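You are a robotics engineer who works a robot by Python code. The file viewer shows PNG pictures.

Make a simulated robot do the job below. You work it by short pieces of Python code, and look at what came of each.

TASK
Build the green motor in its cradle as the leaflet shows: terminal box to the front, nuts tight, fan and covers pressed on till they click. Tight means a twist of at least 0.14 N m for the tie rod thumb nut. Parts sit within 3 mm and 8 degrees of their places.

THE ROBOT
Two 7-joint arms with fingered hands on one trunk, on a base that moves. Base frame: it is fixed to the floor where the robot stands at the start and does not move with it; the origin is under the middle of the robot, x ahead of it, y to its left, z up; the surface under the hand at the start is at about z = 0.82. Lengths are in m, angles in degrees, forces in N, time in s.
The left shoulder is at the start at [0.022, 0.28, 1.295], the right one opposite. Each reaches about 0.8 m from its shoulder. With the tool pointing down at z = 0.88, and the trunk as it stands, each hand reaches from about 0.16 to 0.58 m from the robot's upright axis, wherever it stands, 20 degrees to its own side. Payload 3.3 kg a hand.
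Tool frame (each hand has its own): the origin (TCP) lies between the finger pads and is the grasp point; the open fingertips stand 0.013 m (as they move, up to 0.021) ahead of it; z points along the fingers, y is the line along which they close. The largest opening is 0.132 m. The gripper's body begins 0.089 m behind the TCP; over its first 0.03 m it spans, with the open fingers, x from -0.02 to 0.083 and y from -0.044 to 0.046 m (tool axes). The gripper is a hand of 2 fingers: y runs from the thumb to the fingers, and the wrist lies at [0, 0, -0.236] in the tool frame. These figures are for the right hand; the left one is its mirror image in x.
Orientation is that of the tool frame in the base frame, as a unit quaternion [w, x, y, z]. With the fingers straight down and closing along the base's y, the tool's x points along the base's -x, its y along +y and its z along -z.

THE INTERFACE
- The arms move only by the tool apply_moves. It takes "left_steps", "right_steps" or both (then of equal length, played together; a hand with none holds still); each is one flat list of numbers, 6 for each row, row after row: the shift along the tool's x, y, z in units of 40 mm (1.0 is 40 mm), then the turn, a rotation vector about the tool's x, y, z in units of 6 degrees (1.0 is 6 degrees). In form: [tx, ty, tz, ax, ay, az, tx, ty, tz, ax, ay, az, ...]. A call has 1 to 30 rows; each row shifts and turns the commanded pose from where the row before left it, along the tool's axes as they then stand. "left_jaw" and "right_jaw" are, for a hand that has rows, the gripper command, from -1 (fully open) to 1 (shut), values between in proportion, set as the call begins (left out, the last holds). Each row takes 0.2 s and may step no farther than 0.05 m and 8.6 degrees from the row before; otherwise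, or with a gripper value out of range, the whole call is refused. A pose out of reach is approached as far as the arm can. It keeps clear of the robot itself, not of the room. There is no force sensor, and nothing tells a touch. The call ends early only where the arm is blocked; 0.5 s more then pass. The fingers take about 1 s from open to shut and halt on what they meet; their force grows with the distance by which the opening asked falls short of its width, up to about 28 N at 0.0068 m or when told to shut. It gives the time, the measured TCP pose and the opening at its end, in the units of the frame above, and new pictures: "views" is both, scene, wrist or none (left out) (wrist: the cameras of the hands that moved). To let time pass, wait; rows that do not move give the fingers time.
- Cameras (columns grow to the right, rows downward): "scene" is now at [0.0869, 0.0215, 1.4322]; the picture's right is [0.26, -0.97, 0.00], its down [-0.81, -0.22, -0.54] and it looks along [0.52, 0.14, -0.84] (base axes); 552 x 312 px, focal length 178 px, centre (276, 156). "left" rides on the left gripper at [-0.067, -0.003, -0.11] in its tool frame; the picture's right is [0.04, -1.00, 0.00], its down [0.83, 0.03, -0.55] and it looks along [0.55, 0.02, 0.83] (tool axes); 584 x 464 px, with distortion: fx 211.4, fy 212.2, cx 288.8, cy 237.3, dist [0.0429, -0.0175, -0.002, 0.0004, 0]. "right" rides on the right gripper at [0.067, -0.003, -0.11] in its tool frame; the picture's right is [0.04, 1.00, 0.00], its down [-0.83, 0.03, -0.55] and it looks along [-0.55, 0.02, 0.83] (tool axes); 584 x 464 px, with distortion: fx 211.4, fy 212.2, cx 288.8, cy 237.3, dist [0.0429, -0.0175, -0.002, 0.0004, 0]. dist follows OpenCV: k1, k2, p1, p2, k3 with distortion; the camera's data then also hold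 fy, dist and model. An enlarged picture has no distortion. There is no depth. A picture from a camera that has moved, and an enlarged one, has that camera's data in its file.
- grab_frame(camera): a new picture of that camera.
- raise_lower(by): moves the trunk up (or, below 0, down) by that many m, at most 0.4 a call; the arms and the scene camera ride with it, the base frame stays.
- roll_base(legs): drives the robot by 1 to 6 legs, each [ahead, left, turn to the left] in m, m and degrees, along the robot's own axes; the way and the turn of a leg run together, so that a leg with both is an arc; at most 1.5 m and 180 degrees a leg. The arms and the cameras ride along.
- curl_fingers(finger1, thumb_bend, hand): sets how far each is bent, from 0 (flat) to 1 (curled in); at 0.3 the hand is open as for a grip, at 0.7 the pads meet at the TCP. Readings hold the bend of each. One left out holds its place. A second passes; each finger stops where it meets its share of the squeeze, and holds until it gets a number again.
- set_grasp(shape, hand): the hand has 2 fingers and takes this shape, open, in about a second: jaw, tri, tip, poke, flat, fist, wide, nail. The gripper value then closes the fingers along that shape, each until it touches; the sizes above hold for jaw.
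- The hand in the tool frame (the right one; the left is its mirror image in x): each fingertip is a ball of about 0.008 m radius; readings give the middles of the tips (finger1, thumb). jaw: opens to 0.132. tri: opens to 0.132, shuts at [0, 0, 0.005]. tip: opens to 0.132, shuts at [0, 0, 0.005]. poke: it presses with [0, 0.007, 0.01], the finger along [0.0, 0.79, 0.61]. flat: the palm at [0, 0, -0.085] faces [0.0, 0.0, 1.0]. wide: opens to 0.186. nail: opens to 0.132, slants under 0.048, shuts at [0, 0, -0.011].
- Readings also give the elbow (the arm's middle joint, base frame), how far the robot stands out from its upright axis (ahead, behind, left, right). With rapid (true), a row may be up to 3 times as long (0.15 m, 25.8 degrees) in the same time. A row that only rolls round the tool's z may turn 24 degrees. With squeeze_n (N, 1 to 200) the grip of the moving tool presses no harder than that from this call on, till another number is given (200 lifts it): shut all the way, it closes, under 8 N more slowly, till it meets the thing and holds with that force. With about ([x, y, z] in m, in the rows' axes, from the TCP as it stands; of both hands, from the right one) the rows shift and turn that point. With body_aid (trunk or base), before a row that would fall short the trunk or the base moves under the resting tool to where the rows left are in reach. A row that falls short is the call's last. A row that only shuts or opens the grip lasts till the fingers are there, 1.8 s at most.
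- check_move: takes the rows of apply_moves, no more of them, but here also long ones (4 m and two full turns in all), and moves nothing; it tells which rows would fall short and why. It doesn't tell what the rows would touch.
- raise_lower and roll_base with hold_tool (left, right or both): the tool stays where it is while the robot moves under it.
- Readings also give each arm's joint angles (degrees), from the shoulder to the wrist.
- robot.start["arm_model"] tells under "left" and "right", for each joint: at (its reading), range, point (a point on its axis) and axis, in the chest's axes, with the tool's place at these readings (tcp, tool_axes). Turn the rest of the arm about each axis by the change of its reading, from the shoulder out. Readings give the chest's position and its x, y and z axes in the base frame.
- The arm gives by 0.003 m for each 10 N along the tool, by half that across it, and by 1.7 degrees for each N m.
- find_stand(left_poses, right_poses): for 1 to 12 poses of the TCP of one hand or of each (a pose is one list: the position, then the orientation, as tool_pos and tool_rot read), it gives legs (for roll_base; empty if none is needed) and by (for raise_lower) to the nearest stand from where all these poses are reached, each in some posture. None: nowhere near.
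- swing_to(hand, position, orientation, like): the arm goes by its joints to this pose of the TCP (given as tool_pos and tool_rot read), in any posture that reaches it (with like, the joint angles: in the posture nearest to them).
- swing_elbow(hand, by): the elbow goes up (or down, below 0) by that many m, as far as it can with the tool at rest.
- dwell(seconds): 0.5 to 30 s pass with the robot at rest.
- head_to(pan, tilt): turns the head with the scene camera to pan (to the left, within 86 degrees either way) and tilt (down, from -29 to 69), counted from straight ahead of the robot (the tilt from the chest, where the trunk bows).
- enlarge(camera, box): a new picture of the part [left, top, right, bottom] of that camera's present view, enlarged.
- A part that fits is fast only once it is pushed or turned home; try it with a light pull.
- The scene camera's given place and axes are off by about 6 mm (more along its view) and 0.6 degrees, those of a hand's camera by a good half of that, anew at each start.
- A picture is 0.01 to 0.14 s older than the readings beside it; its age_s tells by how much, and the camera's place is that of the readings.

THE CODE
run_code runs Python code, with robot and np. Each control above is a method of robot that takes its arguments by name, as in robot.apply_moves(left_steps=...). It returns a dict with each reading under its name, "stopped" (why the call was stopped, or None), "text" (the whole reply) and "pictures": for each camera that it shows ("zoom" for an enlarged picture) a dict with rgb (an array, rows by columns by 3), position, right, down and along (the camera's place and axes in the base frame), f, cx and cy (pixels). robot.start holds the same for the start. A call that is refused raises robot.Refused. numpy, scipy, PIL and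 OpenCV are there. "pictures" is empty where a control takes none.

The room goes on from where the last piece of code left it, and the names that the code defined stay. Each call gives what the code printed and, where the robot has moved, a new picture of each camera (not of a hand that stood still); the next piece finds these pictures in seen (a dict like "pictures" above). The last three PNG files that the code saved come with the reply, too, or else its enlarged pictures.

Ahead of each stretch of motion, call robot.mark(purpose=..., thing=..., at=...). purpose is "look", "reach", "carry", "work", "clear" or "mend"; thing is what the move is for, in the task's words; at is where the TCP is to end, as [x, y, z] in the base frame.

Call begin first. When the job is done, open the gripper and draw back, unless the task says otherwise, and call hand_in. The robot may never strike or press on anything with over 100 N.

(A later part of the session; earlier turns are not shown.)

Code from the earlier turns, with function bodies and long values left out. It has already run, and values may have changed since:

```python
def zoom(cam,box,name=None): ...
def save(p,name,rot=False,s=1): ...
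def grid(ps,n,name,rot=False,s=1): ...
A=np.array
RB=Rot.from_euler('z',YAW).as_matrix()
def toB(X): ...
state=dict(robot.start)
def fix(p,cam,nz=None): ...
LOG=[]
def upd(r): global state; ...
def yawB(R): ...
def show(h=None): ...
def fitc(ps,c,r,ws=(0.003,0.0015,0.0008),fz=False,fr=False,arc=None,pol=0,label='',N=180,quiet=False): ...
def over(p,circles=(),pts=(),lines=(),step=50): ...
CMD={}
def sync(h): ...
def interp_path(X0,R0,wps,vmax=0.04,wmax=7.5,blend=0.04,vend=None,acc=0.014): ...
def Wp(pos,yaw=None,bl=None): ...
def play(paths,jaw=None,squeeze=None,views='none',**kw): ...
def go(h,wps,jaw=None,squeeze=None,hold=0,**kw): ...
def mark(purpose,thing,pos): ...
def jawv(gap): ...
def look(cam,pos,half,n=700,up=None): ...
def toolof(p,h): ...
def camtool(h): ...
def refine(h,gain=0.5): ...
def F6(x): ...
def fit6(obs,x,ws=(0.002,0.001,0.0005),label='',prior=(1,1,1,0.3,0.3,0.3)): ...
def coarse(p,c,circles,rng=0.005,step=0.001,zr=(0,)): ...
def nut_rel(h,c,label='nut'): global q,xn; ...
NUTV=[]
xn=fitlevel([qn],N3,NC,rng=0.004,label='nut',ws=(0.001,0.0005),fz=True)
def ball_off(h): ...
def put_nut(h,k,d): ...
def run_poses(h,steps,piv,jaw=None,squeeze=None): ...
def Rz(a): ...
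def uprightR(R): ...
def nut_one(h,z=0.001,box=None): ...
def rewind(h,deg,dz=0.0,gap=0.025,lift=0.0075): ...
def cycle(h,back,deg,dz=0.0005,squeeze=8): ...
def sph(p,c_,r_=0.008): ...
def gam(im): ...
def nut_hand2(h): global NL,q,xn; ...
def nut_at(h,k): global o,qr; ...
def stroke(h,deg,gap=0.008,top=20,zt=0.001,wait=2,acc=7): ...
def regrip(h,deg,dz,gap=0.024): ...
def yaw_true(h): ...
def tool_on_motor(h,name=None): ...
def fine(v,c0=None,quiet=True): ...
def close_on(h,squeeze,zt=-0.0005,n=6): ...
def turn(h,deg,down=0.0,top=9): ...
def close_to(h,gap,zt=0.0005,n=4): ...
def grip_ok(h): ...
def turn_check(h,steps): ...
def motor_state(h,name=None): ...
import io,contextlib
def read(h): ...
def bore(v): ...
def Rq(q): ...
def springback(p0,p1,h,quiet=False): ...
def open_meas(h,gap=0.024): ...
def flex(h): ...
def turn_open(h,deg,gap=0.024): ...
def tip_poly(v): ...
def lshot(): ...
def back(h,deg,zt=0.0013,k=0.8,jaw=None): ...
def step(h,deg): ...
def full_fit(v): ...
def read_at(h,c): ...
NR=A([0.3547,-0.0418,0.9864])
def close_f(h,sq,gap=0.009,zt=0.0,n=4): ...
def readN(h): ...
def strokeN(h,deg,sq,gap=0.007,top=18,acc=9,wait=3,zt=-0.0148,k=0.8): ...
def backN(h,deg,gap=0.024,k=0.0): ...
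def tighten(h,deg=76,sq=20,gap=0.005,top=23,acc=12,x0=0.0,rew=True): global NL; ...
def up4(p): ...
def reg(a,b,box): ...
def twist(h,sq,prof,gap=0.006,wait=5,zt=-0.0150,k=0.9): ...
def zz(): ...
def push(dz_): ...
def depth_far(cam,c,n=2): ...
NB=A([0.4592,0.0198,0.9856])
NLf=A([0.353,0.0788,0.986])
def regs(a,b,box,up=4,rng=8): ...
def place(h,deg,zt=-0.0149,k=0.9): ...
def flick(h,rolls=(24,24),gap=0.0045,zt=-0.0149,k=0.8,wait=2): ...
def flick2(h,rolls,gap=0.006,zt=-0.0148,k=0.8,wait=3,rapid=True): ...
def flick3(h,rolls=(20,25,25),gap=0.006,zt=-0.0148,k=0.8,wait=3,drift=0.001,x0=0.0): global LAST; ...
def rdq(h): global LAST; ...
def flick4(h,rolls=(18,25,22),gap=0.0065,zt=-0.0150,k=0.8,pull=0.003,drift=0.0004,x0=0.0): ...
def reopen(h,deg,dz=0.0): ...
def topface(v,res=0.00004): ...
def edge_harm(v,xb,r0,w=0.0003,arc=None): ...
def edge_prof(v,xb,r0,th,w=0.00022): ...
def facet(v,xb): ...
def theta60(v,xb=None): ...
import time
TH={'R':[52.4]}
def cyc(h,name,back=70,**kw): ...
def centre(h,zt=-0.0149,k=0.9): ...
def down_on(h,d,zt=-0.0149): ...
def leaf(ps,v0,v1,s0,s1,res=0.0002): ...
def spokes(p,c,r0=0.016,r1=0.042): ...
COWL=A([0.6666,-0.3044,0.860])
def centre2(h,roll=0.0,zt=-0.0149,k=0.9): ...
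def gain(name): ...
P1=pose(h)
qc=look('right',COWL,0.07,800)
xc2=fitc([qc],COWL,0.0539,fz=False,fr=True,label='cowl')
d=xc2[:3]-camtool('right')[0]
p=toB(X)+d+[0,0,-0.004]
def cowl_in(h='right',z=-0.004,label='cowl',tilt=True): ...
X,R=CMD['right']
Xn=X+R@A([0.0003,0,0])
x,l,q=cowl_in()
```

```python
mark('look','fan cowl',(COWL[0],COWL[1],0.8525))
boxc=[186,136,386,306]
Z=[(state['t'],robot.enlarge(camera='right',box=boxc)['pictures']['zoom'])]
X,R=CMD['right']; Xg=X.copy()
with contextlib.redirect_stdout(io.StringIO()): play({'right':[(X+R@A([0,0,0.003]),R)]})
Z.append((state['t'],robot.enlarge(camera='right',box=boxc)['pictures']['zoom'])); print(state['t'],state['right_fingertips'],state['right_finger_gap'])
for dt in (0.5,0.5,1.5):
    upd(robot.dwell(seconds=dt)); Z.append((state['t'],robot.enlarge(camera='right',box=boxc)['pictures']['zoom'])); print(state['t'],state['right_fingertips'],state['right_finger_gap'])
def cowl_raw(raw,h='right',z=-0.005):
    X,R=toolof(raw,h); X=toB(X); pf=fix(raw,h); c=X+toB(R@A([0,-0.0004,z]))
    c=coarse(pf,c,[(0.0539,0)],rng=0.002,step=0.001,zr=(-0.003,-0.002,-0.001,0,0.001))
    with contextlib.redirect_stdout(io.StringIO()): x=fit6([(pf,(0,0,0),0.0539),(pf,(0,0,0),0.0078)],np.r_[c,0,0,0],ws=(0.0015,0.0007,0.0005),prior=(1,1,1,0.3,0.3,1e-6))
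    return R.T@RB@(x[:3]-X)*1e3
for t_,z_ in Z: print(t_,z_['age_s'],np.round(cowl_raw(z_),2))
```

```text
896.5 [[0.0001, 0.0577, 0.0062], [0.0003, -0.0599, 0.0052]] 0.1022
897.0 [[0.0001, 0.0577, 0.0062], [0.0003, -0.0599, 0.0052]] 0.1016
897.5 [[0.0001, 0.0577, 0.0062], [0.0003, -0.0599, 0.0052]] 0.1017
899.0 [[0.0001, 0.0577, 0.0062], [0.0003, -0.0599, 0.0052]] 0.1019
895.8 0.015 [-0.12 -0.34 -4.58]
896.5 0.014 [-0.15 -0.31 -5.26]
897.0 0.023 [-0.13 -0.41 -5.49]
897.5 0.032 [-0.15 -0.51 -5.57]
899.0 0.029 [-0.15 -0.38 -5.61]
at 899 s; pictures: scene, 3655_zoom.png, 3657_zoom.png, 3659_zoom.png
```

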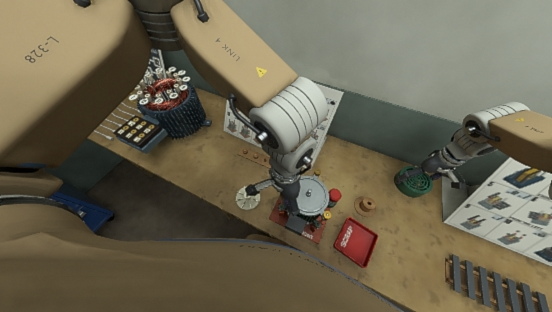

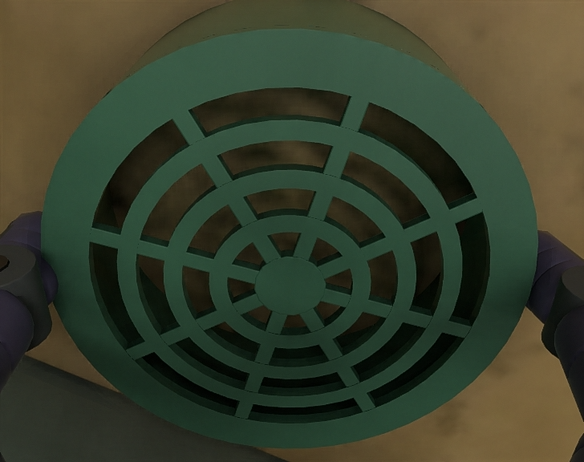

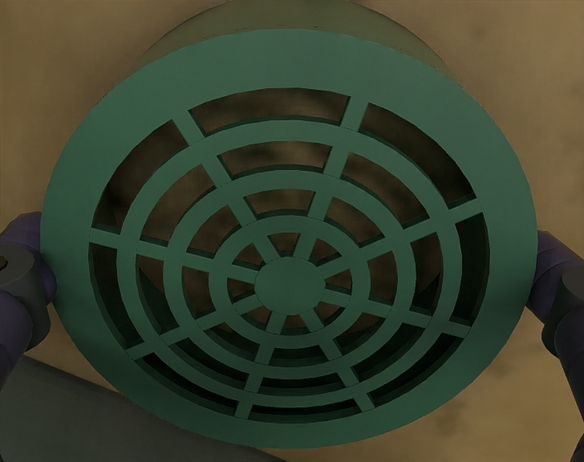

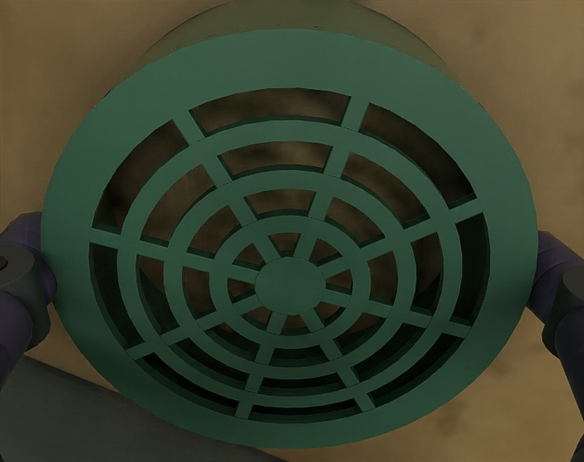

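```python
X,R=CMD['right']
with contextlib.redirect_stdout(io.StringIO()): play({'right':[(Xg,R)]})
print(np.round(cowl_raw(robot.enlarge(camera='right',box=boxc)['pictures']['zoom']),2))
print(len(NUTV))
HIST=[]
for i,v in enumerate(NUTV):
    try:
        d_,lat,xb=full_fit(v); n_=min((('L',NLf),('B',NB),('R',NR)),key=lambda a:np.hypot(*(a[1][:2]-xb[:2])))[0]
        th=theta60(v,xb); o=toB(v['position'])-xb[:3]; HIST.append((i,n_,d_,th[0],th[1],th[2],np.degrees(np.arctan2(o[1],o[0])),o[2]))
    except Exception as e: HIST.append((i,'?',0,0,0,0,0,0))
for a in HIST: print('%3d %s d %.3f th %5.1f e %5.2f q %.1f az %4.0f h %.4f'%a)
```

```text
07
 31 L d 2.082 th  16.4 e  0.31 q 2.1 az  170 h 0.1106
 32 L d 1.362 th  46.8 e -0.04 q 2.8 az -103 h 0.1111
 33 L d 1.362 th  46.6 e -0.21 q 2.1 az  168 h 0.1120
 34 L d 0.657 th  35.4 e  0.02 q 2.4 az  -88 h 0.1105
 35 B d 4.454 th  50.4 e  0.22 q 2.8 az   90 h 0.1147
 36 B d 3.592 th  29.6 e  0.07 q 2.6 az  136 h 0.1121
 37 B d 3.574 th  29.5 e -0.35 q 1.9 az   55 h 0.1114
 38 B d 2.791 th  54.1 e  0.15 q 2.8 az  137 h 0.1129
 39 B d 2.806 th  54.2 e  0.44 q 2.5 az   54 h 0.1131
 40 B d 2.079 th  23.5 e  0.35 q 2.9 az  137 h 0.1129
 41 B d 2.070 th  23.7 e  0.24 q 2.4 az   56 h 0.1129
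 42 B d 1.352 th  57.5 e  0.29 q 2.5 az  137 h 0.1134
 43 B d 1.355 th  57.3 e  0.06 q 2.8 az   55 h 0.1134
 44 B d 0.582 th  22.1 e -0.07 q 2.6 az  138 h 0.1137
 45 B d 0.573 th  23.3 e -0.16 q 2.8 az -136 h 0.1132
 46 B d 0.451 th  38.6 e  0.06 q 2.6 az -178 h 0.1142
 47 B d 0.405 th  56.9 e  0.25 q 2.2 az  140 h 0.1149
 48 B d 0.379 th  56.1 e  0.14 q 2.3 az -140 h 0.1107
 49 B d 0.368 th   8.2 e  0.47 q 2.8 az  177 h 0.1143
 50 B d 0.405 th   4.4 e  0.16 q 2.5 az  177 h 0.1109
 51 B d 0.285 th   4.3 e  0.01 q 2.9 az -140 h 0.1106
 52 B d 0.253 th   1.5 e  0.06 q 2.8 az -140 h 0.1144
 53 B d 0.183 th  35.3 e  0.07 q 1.9 az -170 h 0.1155
 54 B d 0.256 th  52.6 e  0.55 q 2.7 az  148 h 0.1142
 55 B d 0.258 th  52.6 e  0.47 q 2.7 az  148 h 0.1142
 56 B d 0.258 th  52.6 e  0.56 q 2.8 az  148 h 0.1142
 57 B d 0.257 th  52.6 e  0.51 q 2.7 az  148 h 0.1142
 58 B d 0.259 th  52.6 e  0.50 q 2.7 az  148 h 0.1142
 59 B d 0.364 th  51.3 e  0.18 q 2.6 az -139 h 0.1122
 60 B d 2.750 th  26.8 e -0.15 q 2.3 az -138 h 0.1114
 61 B d -0.083 th   3.3 e -0.67 q 1.5 az -175 h 0.1108
 62 B d 1.129 th  22.0 e -0.71 q 1.9 az  141 h 0.1001
 63 B d 0.184 th  55.3 e -0.20 q 2.2 az -141 h 0.1126
 64 B d 1.188 th   nan e   nan q 0.6 az -141 h 0.1166
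 65 B d 0.378 th  56.2 e  0.15 q 2.7 az -158 h 0.1127
 66 B d 0.230 th  57.6 e -0.02 q 2.8 az -158 h 0.1116
 67 B d 0.062 th  55.3 e  0.13 q 2.8 az  172 h 0.1107
 68 B d 0.071 th   5.6 e  0.03 q 2.7 az  172 h 0.1114
 69 B d 0.072 th   5.6 e  0.07 q 2.7 az  172 h 0.1114
 70 B d 0.072 th   5.6 e  0.07 q 2.6 az  172 h 0.1114
 71 B d 0.072 th   5.6 e  0.06 q 2.6 az  172 h 0.1114
 72 B d 0.072 th   2.2 e  0.16 q 2.4 az  154 h 0.1121
 73 B d 0.112 th   0.2 e  0.17 q 2.5 az  154 h 0.1117
 74 B d 0.390 th   0.4 e  0.01 q 2.8 az  153 h 0.1126
 75 B d 0.390 th   0.4 e  0.12 q 2.9 az  153 h 0.1126
 76 B d 0.390 th   0.4 e  0.11 q 2.9 az  153 h 0.1126
 77 B d 0.389 th   0.4 e  0.05 q 2.8 az  153 h 0.1126
 78 B d 0.391 th   0.4 e  0.06 q 2.9 az  153 h 0.1126
 79 B d 0.390 th   0.4 e  0.18 q 2.9 az  153 h 0.1127
 80 B d 0.390 th   0.4 e  0.10 q 2.9 az  153 h 0.1126
 81 B d 0.387 th   0.1 e  0.17 q 2.5 az -152 h 0.1123
 82 B d 0.128 th   0.2 e  0.34 q 2.7 az -152 h 0.1127
 83 B d 0.127 th   0.2 e  0.41 q 2.7 az -152 h 0.1126
 84 B d 0.141 th   0.3 e  0.12 q 2.9 az  179 h 0.1119
 85 B d 0.142 th   0.3 e  0.14 q 2.9 az  179 h 0.1119
 86 B d 0.136 th   7.0 e  0.02 q 2.9 az  163 h 0.1128
 87 B d 0.145 th   6.5 e  0.11 q 2.4 az  162 h 0.1131
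 88 B d 0.104 th  58.9 e  0.15 q 2.8 az  155 h 0.1123
 89 B d 0.103 th  56.9 e  0.30 q 2.8 az  155 h 0.1131
 90 B d 0.140 th  56.6 e -0.02 q 2.5 az  155 h 0.1133
 91 B d 0.094 th  56.3 e  0.15 q 2.9 az  155 h 0.1125
 92 B d 0.383 th  56.6 e  0.05 q 2.8 az  154 h 0.1115
 93 B d 0.366 th  56.6 e  0.33 q 2.5 az -155 h 0.1119
 94 B d 0.296 th  56.6 e  0.31 q 2.9 az -156 h 0.1118
 95 B d 0.302 th  56.4 e  0.38 q 2.7 az -156 h 0.1121
 96 B d 0.308 th  55.8 e  0.40 q 2.5 az -176 h 0.1123
 97 B d 0.313 th  56.0 e -0.20 q 2.2 az -175 h 0.1129
 98 B d 0.297 th  56.1 e -0.26 q 2.6 az -175 h 0.1129
 99 B d 0.383 th  56.6 e  0.11 q 2.5 az  168 h 0.1114
100 B d 0.378 th  56.4 e  0.47 q 2.3 az -133 h 0.1146
101 B d -0.784 th   5.9 e  0.41 q 2.2 az -133 h 0.1162
102 B d 2.151 th  39.4 e  0.69 q 1.1 az -134 h 0.1125
103 B d 2.713 th   nan e   nan q 1.2 az -135 h 0.1154
104 B d 0.373 th  57.5 e  0.23 q 1.9 az -153 h 0.1110
105 B d 0.310 th  58.9 e  0.07 q 2.5 az -153 h 0.1152
106 B d 0.299 th  58.9 e  0.08 q 2.5 az -153 h 0.1155
107 B d 0.298 th  58.9 e  0.14 q 2.6 az -153 h 0.1155
108 B d 0.306 th  58.9 e  0.14 q 2.9 az -160 h 0.1152
109 B d -0.319 th  25.2 e -0.25 q 1.1 az -179 h 0.1094
110 B d 0.294 th  59.7 e  0.21 q 2.7 az  154 h 0.1144
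111 B d 0.233 th  54.6 e  0.23 q 2.7 az  150 h 0.1143
112 B d 0.201 th  54.7 e -0.02 q 2.4 az  150 h 0.1111
113 B d 0.187 th  54.7 e  0.17 q 2.6 az  150 h 0.1113
114 B d 0.178 th  54.7 e  0.56 q 2.6 az  150 h 0.1113
115 B d 0.205 th  54.8 e  0.03 q 2.6 az  150 h 0.1113
116 B d 0.278 th  54.9 e  0.09 q 2.2 az  -21 h 0.1130
117 B d -0.891 th   7.7 e -0.51 q 1.1 az  137 h 0.1163
118 B d 0.188 th  54.7 e -0.06 q 2.8 az  141 h 0.1148
119 B d 0.198 th  54.7 e -0.10 q 2.8 az  141 h 0.1149
120 B d 0.196 th  54.7 e -0.17 q 2.8 az  141 h 0.1149
121 R d 0.698 th  20.2 e  0.18 q 2.3 az  -89 h 0.1115
122 R d 0.657 th   9.1 e  0.09 q 2.7 az  -90 h 0.1152
123 R d 0.660 th   9.3 e -0.01 q 2.9 az  -90 h 0.1153
124 R d 0.656 th   9.3 e  0.15 q 2.4 az  -90 h 0.1154
125 R d -1.350 th  22.6 e  0.71 q 1.8 az  -96 h 0.1087
126 R d 0.657 th  59.4 e  0.19 q 2.6 az  -97 h 0.1117
127 R d 0.647 th  59.3 e  0.26 q 2.2 az  -81 h 0.0988
128 R d 0.591 th  45.0 e  0.29 q 2.5 az -154 h 0.0974
129 R d 0.625 th  46.3 e -0.32 q 2.7 az  -78 h 0.0978
130 R d 0.420 th  45.4 e -0.13 q 2.4 az -158 h 0.0975
131 R d 0.495 th  34.9 e -0.06 q 2.5 az  -80 h 0.0977
132 R d 0.476 th  17.3 e  0.12 q 2.5 az -156 h 0.0972
133 R d 0.456 th  17.5 e  0.28 q 2.5 az  -81 h 0.0978
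134 R d 0.467 th  17.3 e -0.31 q 2.3 az  -80 h 0.1005
135 R d 0.357 th   5.4 e  0.24 q 2.8 az -121 h 0.0976
136 R d 0.457 th   4.6 e  0.13 q 2.5 az -122 h 0.0982
137 R d 0.463 th   4.5 e -0.00 q 2.4 az -124 h 0.0982
138 R d 0.454 th   2.9 e  0.31 q 2.8 az -124 h 0.1005
139 R d 0.108 th  14.5 e -0.45 q 1.1 az -124 h 0.0955
140 R d 0.457 th   3.5 e -0.03 q 2.7 az -125 h 0.0997
141 R d 0.458 th   3.5 e -0.03 q 2.6 az -125 h 0.0997
142 R d 0.434 th   3.5 e -0.15 q 2.4 az -124 h 0.1005
143 R d 0.425 th   3.4 e  0.41 q 2.6 az -124 h 0.1032
144 R d 0.457 th   3.5 e  0.08 q 2.7 az -125 h 0.1020
145 R d 0.456 th   3.7 e  0.21 q 2.4 az  -95 h 0.0980
146 R d 0.189 th  57.2 e  0.08 q 1.9 az -141 h 0.0963
147 R d 0.441 th  44.8 e  0.27 q 2.6 az -143 h 0.0966
148 R d 0.440 th  44.8 e  0.27 q 2.3 az -143 h 0.0966
149 R d 0.441 th  44.8 e -0.08 q 2.6 az  -83 h 0.0979
150 R d 0.389 th  14.2 e -0.16 q 2.9 az -153 h 0.0973
151 R d 0.418 th  14.3 e  0.29 q 2.5 az  -83 h 0.0977
152 R d 0.417 th  14.3 e  0.30 q 2.5 az  -83 h 0.0977
153 R d 0.407 th  52.3 e -0.11 q 2.1 az  -84 h 0.0981
154 R d 0.408 th  52.3 e -0.06 q 2.1 az  -84 h 0.0981
155 R d 0.411 th  52.4 e  0.07 q 2.5 az  -83 h 0.0974
156 R d 0.395 th  48.1 e -0.12 q 2.7 az  -82 h 0.0974
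157 R d 0.399 th  48.1 e  0.25 q 2.4 az  -83 h 0.0973
158 R d 0.397 th  35.7 e  0.18 q 2.5 az  -84 h 0.0973
159 R d 0.392 th  35.2 e  0.09 q 2.9 az  -82 h 0.0980
160 B d 0.375 th  59.9 e  0.23 q 2.7 az -144 h 0.0972
161 B d 0.383 th  49.1 e  0.21 q 2.5 az -144 h 0.0975
162 B d 0.382 th  50.9 e -0.14 q 2.4 az -143 h 0.0964
163 L d 0.699 th  48.9 e  0.04 q 2.6 az  152 h 0.0944
164 L d 0.492 th  32.5 e  0.25 q 2.1 az  151 h 0.0957
165 L d 0.460 th  15.8 e  0.01 q 2.4 az  152 h 0.0951
166 L d 0.468 th  15.7 e  0.19 q 2.5 az  151 h 0.0951
167 L d 0.445 th  53.4 e  0.07 q 2.6 az  152 h 0.0941
168 L d 0.448 th  53.3 e  0.23 q 2.6 az  140 h 0.0937
169 L d 0.439 th  28.9 e  0.26 q 2.5 az  140 h 0.0920
170 L d 0.428 th  20.0 e  0.43 q 2.4 az  141 h 0.0938
171 L d 0.428 th  19.9 e  0.13 q 2.5 az  140 h 0.0925
172 L d 0.431 th   5.3 e  0.22 q 2.6 az  140 h 0.0934
173 L d 0.424 th   5.3 e  0.21 q 2.2 az  140 h 0.0933
174 L d 0.428 th   3.3 e  0.16 q 2.6 az  141 h 0.0924
175 L d 0.430 th   3.2 e  0.09 q 2.5 az  148 h 0.0944
176 L d 0.422 th  53.8 e  0.05 q 2.6 az  147 h 0.0929
177 L d 0.423 th  53.6 e  0.02 q 2.3 az  140 h 0.0928
178 L d 0.430 th  53.0 e  0.08 q 2.7 az  141 h 0.0948
at 900 s; pictures: scene, 3662_zoom.png
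```

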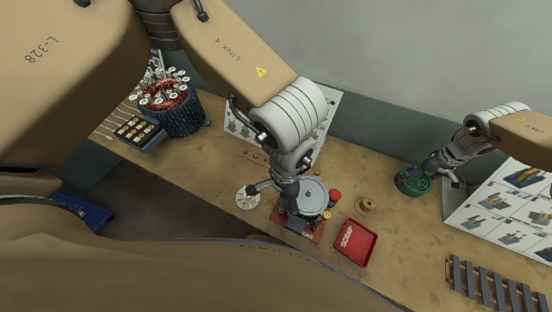

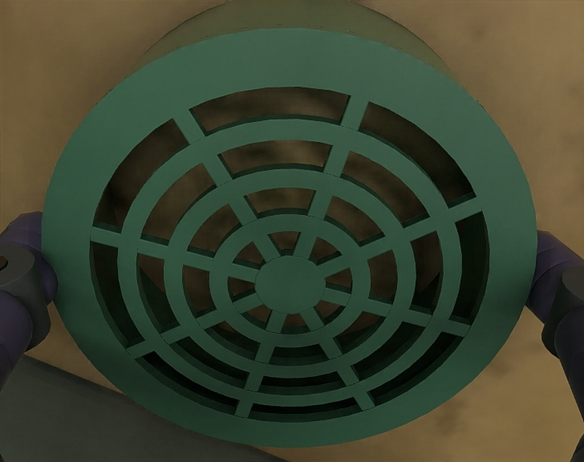

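```python
i0=[45,46,47,48,49,50,52,53,54,59]
grid([NUTV[i] for i in i0],5,'a.png',s=0.62)
```

```text
at 900 s; pictures: a.png
```

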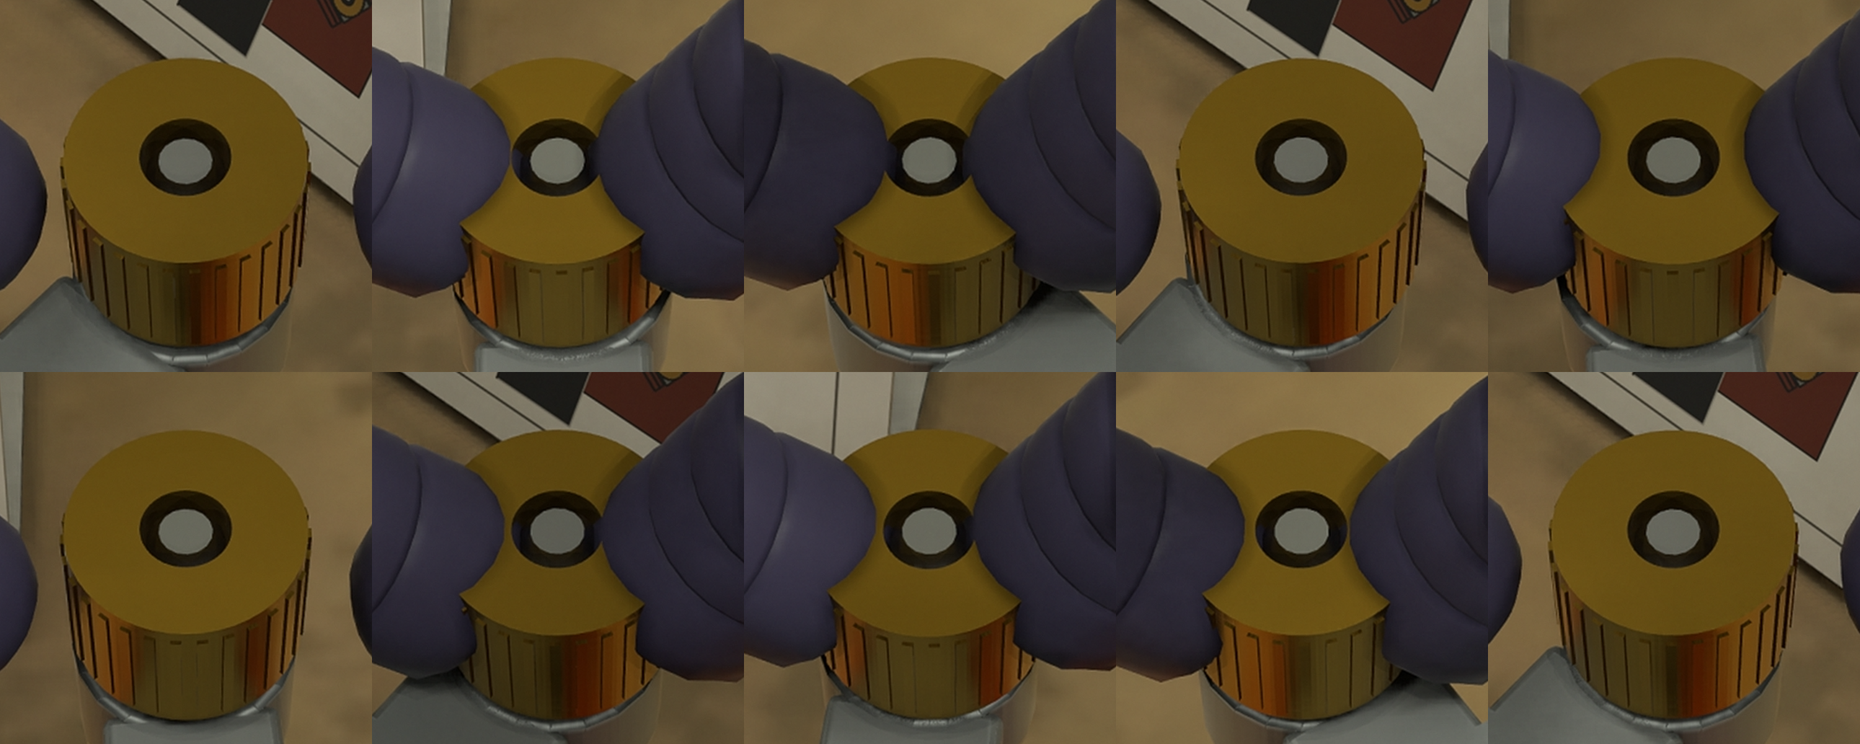

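```python
import linecache
for f_ in (nut_one,read,stroke,strokeN,flick3,cyc): print(f_.__name__,f_.__code__.co_filename)
ks=[k for k in linecache.cache if k[:4]==read.__code__.co_filename[:4]]; print(len(ks),ks[:3],ks[-3:])
```

```text
nut_one code286
read code315
stroke code300
strokeN code355
flick3 code375
cyc code382
419 ['code0', 'code1', 'code2'] ['code416', 'code417', 'code418']
at 900 s; pictures: none, as the robot has not moved
```

```python
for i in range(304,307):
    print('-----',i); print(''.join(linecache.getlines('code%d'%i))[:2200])
print(len(LOG))
ks=[i for i,e in enumerate(LOG) if np.hypot(*(toB(e['right_tool_pos'])[:2]-[0.459,0.02]))<0.012 and e['t']<790]
for i in ks[8:48]:
    e=LOG[i]; R=Rq(e['right_tool_rot']); t=A(e['right_fingertips'])
    print(i,round(e['t'],1),'yaw %.1f'%yawB(R),np.round(toB(e['right_tool_pos']),4),'gap',e['right_finger_gap'],'sink %.1f tipz %.1f'%(17-(t[0,1]-t[1,1])*500,t[:,2].mean()*1e3))
```

```text
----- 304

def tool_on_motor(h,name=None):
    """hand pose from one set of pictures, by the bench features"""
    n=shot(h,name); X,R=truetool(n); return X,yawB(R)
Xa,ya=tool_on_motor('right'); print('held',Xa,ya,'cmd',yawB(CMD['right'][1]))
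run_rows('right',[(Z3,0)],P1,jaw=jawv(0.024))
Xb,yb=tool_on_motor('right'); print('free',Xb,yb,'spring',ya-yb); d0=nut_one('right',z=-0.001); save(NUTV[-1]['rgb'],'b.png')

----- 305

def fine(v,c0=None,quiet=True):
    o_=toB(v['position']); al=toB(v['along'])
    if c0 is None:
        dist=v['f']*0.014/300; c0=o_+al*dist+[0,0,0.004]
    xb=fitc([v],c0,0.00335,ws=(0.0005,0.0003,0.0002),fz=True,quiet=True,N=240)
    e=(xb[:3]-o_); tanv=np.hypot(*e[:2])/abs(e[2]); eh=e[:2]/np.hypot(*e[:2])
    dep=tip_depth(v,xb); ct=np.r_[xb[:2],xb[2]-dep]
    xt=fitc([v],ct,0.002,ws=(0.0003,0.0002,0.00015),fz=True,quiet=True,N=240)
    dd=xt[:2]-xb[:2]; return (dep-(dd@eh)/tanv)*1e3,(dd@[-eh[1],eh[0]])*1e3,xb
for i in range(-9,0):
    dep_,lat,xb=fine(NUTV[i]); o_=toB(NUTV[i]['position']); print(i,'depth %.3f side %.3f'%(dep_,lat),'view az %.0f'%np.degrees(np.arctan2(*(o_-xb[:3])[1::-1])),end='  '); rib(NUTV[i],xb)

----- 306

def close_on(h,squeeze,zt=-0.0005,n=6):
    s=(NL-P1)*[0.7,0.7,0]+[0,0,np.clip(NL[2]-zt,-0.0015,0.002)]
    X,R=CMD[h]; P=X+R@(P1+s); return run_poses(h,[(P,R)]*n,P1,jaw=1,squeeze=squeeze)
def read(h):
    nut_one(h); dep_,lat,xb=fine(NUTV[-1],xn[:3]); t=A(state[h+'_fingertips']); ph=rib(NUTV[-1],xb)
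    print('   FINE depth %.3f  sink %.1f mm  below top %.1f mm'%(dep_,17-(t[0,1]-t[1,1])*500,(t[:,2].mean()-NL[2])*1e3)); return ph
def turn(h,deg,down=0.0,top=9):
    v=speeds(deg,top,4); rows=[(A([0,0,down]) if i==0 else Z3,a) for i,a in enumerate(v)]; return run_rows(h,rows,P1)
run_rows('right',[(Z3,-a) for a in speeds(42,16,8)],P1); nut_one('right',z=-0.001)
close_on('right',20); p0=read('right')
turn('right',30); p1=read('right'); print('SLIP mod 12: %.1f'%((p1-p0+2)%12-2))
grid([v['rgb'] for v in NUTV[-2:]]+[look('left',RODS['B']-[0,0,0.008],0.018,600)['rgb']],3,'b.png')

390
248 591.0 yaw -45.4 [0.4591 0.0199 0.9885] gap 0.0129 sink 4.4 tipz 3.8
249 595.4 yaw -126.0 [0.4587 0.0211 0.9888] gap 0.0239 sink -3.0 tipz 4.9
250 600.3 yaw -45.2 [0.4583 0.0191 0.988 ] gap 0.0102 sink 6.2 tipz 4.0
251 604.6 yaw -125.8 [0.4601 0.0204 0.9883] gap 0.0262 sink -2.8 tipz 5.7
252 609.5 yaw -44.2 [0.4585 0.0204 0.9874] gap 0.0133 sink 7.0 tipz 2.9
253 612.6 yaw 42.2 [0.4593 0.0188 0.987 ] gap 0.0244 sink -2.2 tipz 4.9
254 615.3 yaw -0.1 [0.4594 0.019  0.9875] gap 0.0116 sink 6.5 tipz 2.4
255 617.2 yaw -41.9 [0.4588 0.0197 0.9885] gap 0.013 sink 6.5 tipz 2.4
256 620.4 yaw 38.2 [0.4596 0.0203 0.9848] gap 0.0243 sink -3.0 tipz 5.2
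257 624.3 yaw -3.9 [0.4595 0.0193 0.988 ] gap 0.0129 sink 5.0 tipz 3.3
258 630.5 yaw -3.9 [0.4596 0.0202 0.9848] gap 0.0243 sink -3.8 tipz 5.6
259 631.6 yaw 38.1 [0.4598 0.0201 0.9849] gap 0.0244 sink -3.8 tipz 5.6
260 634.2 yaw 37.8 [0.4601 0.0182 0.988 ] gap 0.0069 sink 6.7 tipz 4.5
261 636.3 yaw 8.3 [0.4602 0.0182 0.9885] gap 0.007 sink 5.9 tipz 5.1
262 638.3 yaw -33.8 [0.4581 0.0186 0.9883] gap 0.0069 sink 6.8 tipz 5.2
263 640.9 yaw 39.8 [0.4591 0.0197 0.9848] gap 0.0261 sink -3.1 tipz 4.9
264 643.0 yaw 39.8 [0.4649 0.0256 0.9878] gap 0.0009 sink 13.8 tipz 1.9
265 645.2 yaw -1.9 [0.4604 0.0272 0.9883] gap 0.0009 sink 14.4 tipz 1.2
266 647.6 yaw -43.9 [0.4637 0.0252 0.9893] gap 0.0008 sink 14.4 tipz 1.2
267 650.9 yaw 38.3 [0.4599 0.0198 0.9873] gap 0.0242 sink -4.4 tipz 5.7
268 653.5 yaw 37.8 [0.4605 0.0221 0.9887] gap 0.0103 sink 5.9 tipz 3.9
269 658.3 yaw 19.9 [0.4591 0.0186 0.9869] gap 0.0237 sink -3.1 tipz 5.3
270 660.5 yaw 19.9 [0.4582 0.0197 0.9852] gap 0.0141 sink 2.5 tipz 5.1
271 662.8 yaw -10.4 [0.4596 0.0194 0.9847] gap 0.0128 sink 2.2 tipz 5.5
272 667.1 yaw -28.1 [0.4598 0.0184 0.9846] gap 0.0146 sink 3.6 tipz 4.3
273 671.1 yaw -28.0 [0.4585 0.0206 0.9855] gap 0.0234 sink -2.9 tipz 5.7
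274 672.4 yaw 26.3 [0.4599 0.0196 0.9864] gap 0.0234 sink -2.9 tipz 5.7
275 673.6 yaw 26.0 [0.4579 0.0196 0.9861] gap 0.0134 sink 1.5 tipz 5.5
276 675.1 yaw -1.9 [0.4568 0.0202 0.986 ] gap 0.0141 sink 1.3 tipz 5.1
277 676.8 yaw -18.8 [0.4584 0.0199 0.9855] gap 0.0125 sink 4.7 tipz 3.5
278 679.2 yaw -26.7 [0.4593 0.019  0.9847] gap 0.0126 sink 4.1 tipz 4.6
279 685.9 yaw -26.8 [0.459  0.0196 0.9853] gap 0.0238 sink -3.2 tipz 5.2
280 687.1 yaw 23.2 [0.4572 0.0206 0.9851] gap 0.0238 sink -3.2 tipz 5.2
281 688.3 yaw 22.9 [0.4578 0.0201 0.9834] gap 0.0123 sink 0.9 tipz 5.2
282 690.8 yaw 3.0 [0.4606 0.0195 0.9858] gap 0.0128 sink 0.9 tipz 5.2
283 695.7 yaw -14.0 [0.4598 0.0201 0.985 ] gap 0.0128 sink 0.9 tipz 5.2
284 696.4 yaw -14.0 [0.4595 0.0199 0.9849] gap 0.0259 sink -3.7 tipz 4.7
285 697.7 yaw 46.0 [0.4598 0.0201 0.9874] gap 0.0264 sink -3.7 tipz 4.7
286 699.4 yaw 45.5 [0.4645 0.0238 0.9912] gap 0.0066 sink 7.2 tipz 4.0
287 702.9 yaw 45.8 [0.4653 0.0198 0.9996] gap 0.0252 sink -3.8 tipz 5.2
at 900 s; pictures: none, as the robot has not moved
```

```python
ks=[i for i,e in enumerate(LOG) if i>284 and e['t']<790]
for i in ks:
    e=LOG[i]; R=Rq(e['right_tool_rot']); t=A(e['right_fingertips'])
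    print(i,round(e['t'],1),'yaw %.1f'%yawB(R),np.round(toB(e['right_tool_pos']),4),'gap',e['right_finger_gap'],'sink %.1f tipz %.1f'%(17-(t[0,1]-t[1,1])*500,t[:,2].mean()*1e3))
import re
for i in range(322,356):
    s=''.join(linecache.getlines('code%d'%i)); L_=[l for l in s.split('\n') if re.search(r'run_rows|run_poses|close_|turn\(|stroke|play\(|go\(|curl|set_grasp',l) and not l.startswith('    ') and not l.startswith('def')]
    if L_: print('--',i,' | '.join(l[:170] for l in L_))
```

```text
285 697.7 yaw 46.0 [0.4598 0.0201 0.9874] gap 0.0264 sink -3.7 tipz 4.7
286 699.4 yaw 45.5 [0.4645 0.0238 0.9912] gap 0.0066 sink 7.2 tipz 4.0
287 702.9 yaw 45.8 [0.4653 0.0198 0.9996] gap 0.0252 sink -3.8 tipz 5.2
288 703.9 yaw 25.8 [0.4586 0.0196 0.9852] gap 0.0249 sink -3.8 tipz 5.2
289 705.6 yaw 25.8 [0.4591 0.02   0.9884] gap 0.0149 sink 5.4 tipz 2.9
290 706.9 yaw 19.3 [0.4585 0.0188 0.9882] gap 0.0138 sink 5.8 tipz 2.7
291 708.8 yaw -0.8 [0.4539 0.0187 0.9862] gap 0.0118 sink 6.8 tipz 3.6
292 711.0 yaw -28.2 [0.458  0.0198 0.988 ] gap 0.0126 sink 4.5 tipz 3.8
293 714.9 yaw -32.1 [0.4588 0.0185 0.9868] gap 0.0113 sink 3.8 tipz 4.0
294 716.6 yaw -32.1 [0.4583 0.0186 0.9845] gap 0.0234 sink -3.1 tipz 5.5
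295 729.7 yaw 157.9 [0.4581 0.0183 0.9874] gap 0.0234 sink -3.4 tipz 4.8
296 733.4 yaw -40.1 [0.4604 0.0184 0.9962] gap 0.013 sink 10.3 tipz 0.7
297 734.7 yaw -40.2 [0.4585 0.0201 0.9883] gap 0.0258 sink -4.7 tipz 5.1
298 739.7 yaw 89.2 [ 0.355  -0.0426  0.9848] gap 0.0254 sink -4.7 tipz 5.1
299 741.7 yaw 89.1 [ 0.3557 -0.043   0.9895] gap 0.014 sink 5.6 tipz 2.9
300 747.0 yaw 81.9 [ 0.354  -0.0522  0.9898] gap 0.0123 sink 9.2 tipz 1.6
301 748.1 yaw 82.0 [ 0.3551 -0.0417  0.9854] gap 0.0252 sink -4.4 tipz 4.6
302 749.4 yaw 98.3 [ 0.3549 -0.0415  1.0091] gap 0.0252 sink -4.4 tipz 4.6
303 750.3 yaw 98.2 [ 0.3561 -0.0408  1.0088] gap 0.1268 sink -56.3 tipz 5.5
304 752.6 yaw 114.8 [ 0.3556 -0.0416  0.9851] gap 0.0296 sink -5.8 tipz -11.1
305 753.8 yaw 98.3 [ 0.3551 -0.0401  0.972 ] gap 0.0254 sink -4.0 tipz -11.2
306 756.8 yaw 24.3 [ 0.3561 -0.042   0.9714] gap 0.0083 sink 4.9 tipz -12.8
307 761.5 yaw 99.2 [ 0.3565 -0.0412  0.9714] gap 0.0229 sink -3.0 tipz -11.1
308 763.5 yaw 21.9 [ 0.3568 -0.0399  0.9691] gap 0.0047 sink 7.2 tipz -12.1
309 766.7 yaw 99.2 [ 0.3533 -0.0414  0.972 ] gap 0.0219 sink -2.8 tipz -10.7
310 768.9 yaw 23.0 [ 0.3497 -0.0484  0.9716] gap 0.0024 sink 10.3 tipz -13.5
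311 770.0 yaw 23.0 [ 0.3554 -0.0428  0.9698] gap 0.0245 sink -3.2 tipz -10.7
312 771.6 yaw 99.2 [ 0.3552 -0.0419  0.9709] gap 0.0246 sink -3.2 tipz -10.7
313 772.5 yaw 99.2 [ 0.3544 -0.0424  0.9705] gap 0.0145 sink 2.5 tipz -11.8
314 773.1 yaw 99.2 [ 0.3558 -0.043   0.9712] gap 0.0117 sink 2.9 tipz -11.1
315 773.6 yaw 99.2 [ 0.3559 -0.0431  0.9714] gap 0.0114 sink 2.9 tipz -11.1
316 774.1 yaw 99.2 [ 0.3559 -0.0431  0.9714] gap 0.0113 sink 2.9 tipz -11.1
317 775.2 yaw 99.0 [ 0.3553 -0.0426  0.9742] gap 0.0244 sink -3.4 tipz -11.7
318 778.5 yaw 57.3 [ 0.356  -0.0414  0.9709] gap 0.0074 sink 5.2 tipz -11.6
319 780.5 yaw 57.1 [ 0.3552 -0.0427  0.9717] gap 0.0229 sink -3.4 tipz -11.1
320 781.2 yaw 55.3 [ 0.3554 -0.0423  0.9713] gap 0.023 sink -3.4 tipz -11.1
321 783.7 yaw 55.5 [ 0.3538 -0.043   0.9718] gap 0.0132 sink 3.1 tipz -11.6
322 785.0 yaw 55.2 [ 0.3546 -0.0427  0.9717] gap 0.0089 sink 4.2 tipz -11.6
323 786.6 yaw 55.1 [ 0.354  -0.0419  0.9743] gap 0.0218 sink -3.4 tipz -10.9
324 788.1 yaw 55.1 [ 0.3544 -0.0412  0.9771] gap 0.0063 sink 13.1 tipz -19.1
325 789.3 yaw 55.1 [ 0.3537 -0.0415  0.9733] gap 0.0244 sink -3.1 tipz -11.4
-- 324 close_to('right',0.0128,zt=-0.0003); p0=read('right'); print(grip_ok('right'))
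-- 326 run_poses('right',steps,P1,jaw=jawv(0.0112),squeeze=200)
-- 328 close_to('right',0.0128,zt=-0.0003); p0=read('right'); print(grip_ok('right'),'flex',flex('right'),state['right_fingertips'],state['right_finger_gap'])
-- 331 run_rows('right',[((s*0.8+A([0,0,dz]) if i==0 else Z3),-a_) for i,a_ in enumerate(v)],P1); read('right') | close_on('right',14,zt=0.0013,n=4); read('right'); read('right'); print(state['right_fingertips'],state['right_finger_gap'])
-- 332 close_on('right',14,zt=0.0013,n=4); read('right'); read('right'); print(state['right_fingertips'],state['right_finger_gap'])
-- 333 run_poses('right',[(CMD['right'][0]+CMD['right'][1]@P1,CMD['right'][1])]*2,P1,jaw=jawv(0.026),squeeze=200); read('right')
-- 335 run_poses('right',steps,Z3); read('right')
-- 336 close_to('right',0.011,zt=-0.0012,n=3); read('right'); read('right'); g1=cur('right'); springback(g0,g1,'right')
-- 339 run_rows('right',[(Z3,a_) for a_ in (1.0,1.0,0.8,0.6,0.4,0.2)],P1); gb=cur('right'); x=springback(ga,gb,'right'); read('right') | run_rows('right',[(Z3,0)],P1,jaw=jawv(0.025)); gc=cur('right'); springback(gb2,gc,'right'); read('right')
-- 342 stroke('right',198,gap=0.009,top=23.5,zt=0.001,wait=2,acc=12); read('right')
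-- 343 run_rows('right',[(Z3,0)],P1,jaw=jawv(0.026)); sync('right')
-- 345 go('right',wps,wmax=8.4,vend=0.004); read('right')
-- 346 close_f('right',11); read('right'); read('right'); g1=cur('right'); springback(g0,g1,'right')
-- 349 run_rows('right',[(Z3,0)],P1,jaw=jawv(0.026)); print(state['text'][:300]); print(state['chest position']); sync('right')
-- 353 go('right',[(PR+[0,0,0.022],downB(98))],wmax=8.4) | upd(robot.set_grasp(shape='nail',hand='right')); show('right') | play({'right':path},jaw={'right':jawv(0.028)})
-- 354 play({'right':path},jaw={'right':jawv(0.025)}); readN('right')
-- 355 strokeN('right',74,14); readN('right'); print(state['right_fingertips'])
at 900 s; pictures: none, as the robot has not moved
```

```python
print('cowl in tool',np.round(cowl_raw(robot.enlarge(camera='right',box=boxc)['pictures']['zoom']),2),P1 if not isinstance(P1,tuple) else 'P1 overwritten')
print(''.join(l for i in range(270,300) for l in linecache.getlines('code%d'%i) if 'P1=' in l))
```

```text
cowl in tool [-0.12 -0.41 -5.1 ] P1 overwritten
at 900 s; pictures: 3664_zoom.png
```

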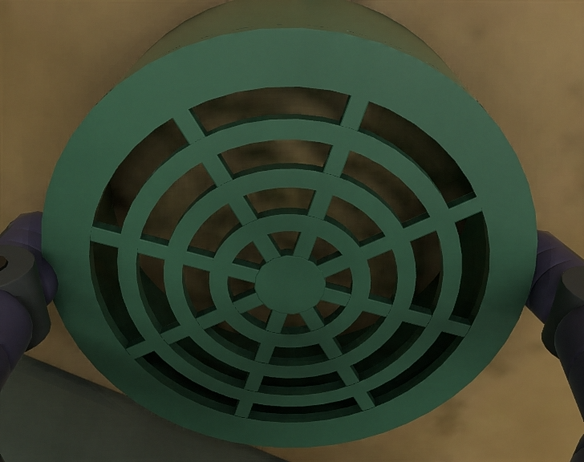

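```python
P1=A([0,0.0003,0]); cL=xn[:3].copy() if False else A([0.3535,0.0784,0.9865])
mark('reach','thumb nut',(cL[0],cL[1],0.9865))
refine('left',1.0); X,R=CMD['left']; p=toB(X)
go('left',[Wp((p[0],p[1],0.995),R,0.008),Wp((cL[0],cL[1],1.016),156)],vmax=0.02)
upd(robot.set_grasp(shape='jaw',hand='left'))
X,R=CMD['left']
path=[(X,R)]*3+interp_path(X,R,[Wp((cL[0],cL[1],1.006),161)],vmax=0.003,acc=0.002)
play({'left':path},jaw={'left':jawv(0.025)},squeeze=200)
refine('left',1.0)
d=nut_rel('left',cL); save(q,'a.png')
```

```text
left err mm [ 0.76 -1.2   1.9 ] deg [-0.11  0.04  0.04]
left B [0.3543 0.0772 1.0179] yaw 156.04 lean [-0.04 -0.11] gap 0.0224 q [ 113.   -5. -106.  115.  -64.   13.   85.] tips [ 0.      0.0201 -0.0115 -0.0003 -0.0207 -0.011 ] t 900.8
left err mm [-0.33  0.54  1.6 ] deg [-0.3   0.21 -0.37]
left B [0.3532 0.0789 1.0076] yaw 160.63 lean [-0.21 -0.29] gap 0.0242 q [ 111.   -6. -107.  115.  -64.   11.   89.] tips [-0.0005  0.0199  0.0053 -0.0002 -0.0216  0.005 ] t 905.2
nut c [0.3543 0.0767 0.9871] lean,yaw [ 0. -0. -0.] med 0.01 inl 0.98 n 237
   nut top - TCP [ 0.0004  0.0001 -0.0212] tool [ 0.0004 -0.0003  0.0212] tips [[-0.0005, 0.0199, 0.0053], [-0.0002, -0.0216, 0.005]]
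at 905 s; pictures: scene, left, a.png
```

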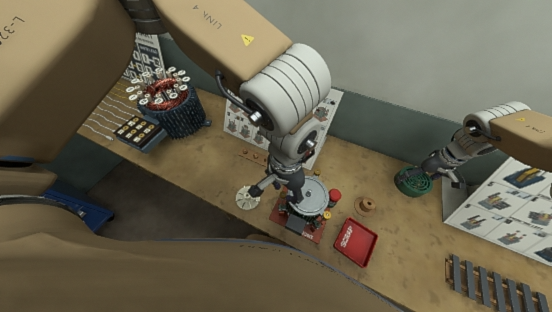

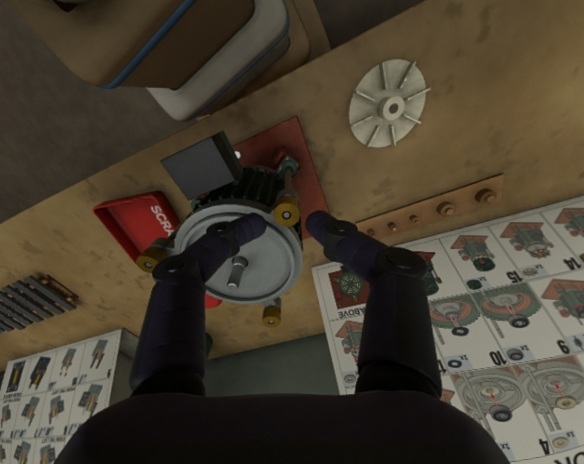

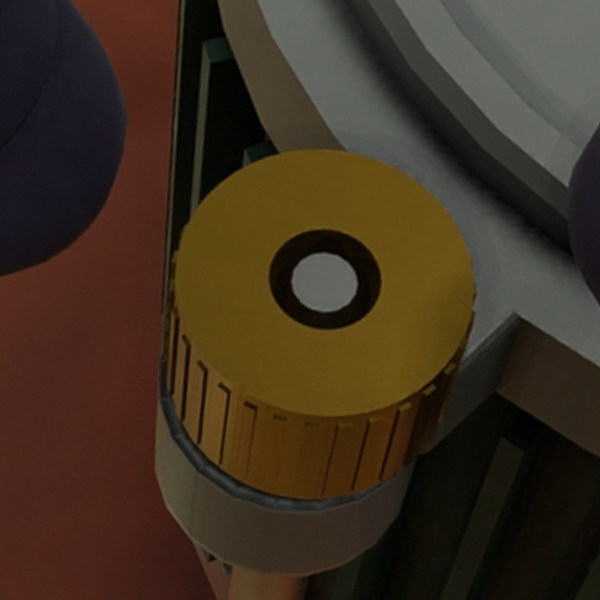

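```python
P1=A([0,-0.0003,0])
X,R=CMD['left']; nl=R.T@RB@d; s=R@((nl-P1)*[1,1,0]); dz=R@A([0,0,nl[2]-0.0003])
play({'left':[(X+s+dz*f_,R) for f_ in (0.3,0.7,0.93,1.0)]})
def readJ(h,name):
    read(h); th=theta60(NUTV[-1]); TH[name].append(th[0]); print('   theta60',np.round(th,2),'gain %.1f'%gain(name)); return gain(name)
readJ('left','L')
```

```text
left err mm [-0.01 -0.15  1.13] deg [-0.28 -0.17  0.13]
left B [0.3538 0.0774 0.9882] yaw 160.74 lean [-0.06 -0.58] gap 0.0254 q [ 110.   -6. -110.  114.  -62.    8.   89.] tips [ 0.0001  0.0213  0.0043 -0.0002 -0.0216  0.005 ] t 906.5
   in tool [-0.  -0.1  1.7] depth 0.322  sink -4.4  below top 3.0  ribs tool 5.6 bench 5.0
   theta60 [53.03  0.23  2.21] gain 0.8
at 906 s; pictures: scene, right, left, 3675_zoom.png
```

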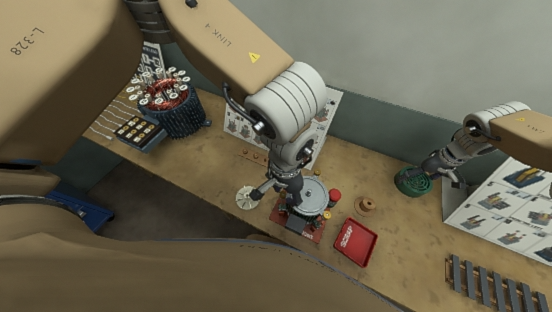

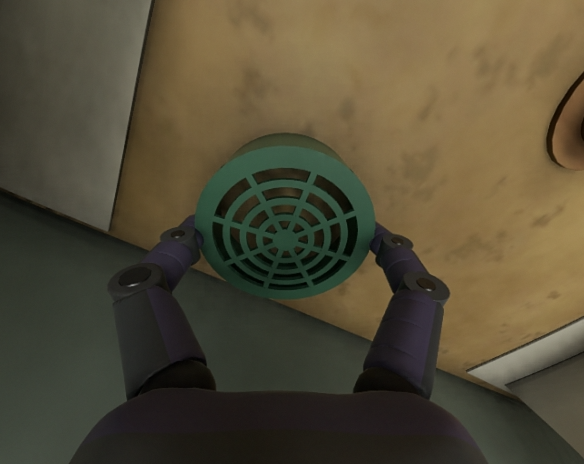

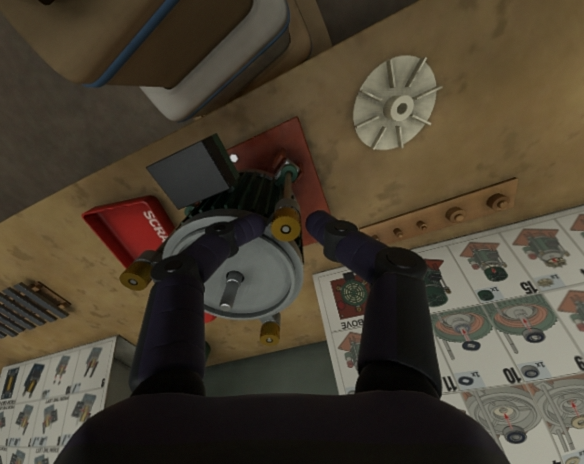

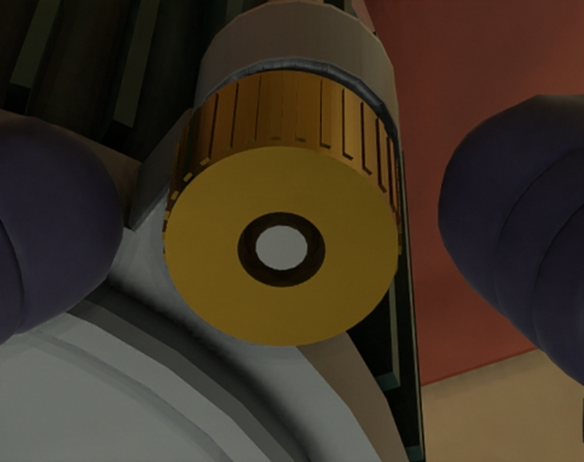

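```python
mark('work','thumb nut',(cL[0],cL[1],0.9875))
close_on('left',20,zt=0.0005); readJ('left','L'); print(state['left_fingertips'],grip_ok('left'))
```

```text
left err mm [-0.15  1.5   2.23] deg [ 0.23 -0.09  0.48]
left B [0.3536 0.0789 0.9881] yaw 161.09 lean [-0.14 -0.08] gap 0.0031 q [ 110.   -7. -110.  114.  -62.    9.   89.] tips [ 0.0009  0.0106  0.0043 -0.0001 -0.0094  0.0055] t 908.2
   in tool [0.2 1.  1.7] depth 0.262  sink 7.0  below top 3.2  ribs tool 3.6 bench 3.2
   theta60 [51.18  0.24  2.17] gain 1.9
[[0.0009, 0.0106, 0.0043], [-0.0001, -0.0094, 0.0055]] True
at 908 s; pictures: scene, left, 3678_zoom.png
```

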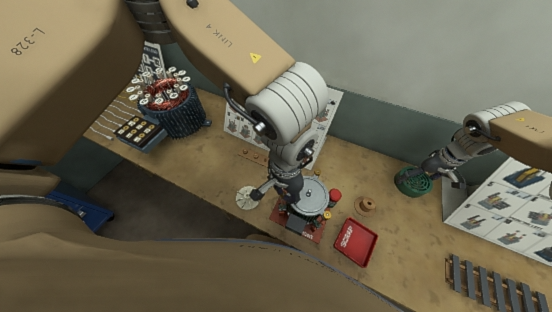

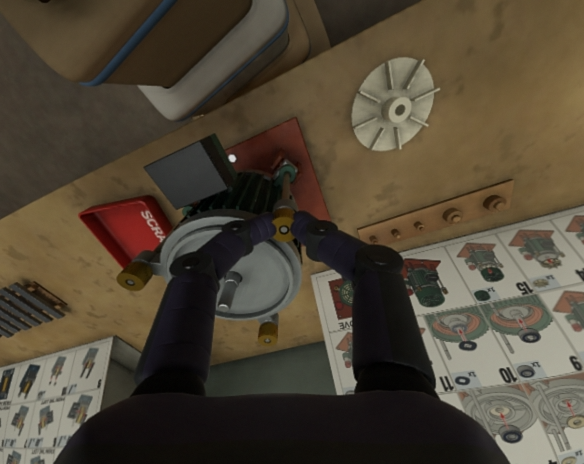

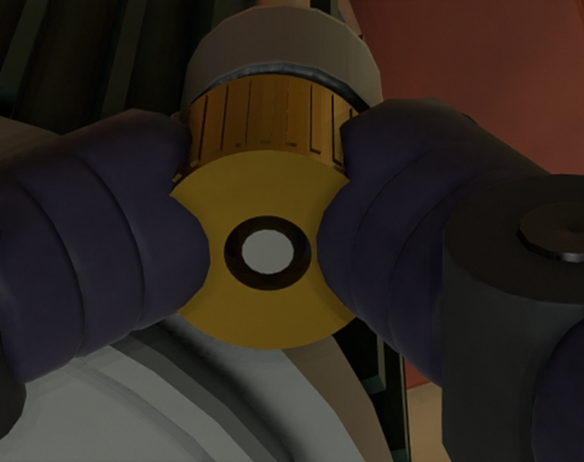

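```python
turn('left',38); g=readJ('left','L'); print(state['left_fingertips'],grip_ok('left'))
```

```text
left err mm [-2.32  4.69  1.63] deg [ 0.63 -0.18  0.76]
left B [0.3513 0.0822 0.9875] yaw 123.37 lean [-0.05  0.32] gap 0.0075 q [ 112.   -8. -112.  114.  -59.    9.   53.] tips [ 0.0002  0.0097  0.0045 -0.0002 -0.0104  0.0037] t 909.9
   in tool [3.9 0.1 1.2] depth 0.272  sink 6.9  below top 2.9  ribs tool 2.0 bench 1.3
   theta60 [25.31 -0.04  2.49] gain 25.9
[[0.0002, 0.0097, 0.0045], [-0.0002, -0.0104, 0.0037]] False
at 910 s; pictures: scene, left, 3681_zoom.png
```

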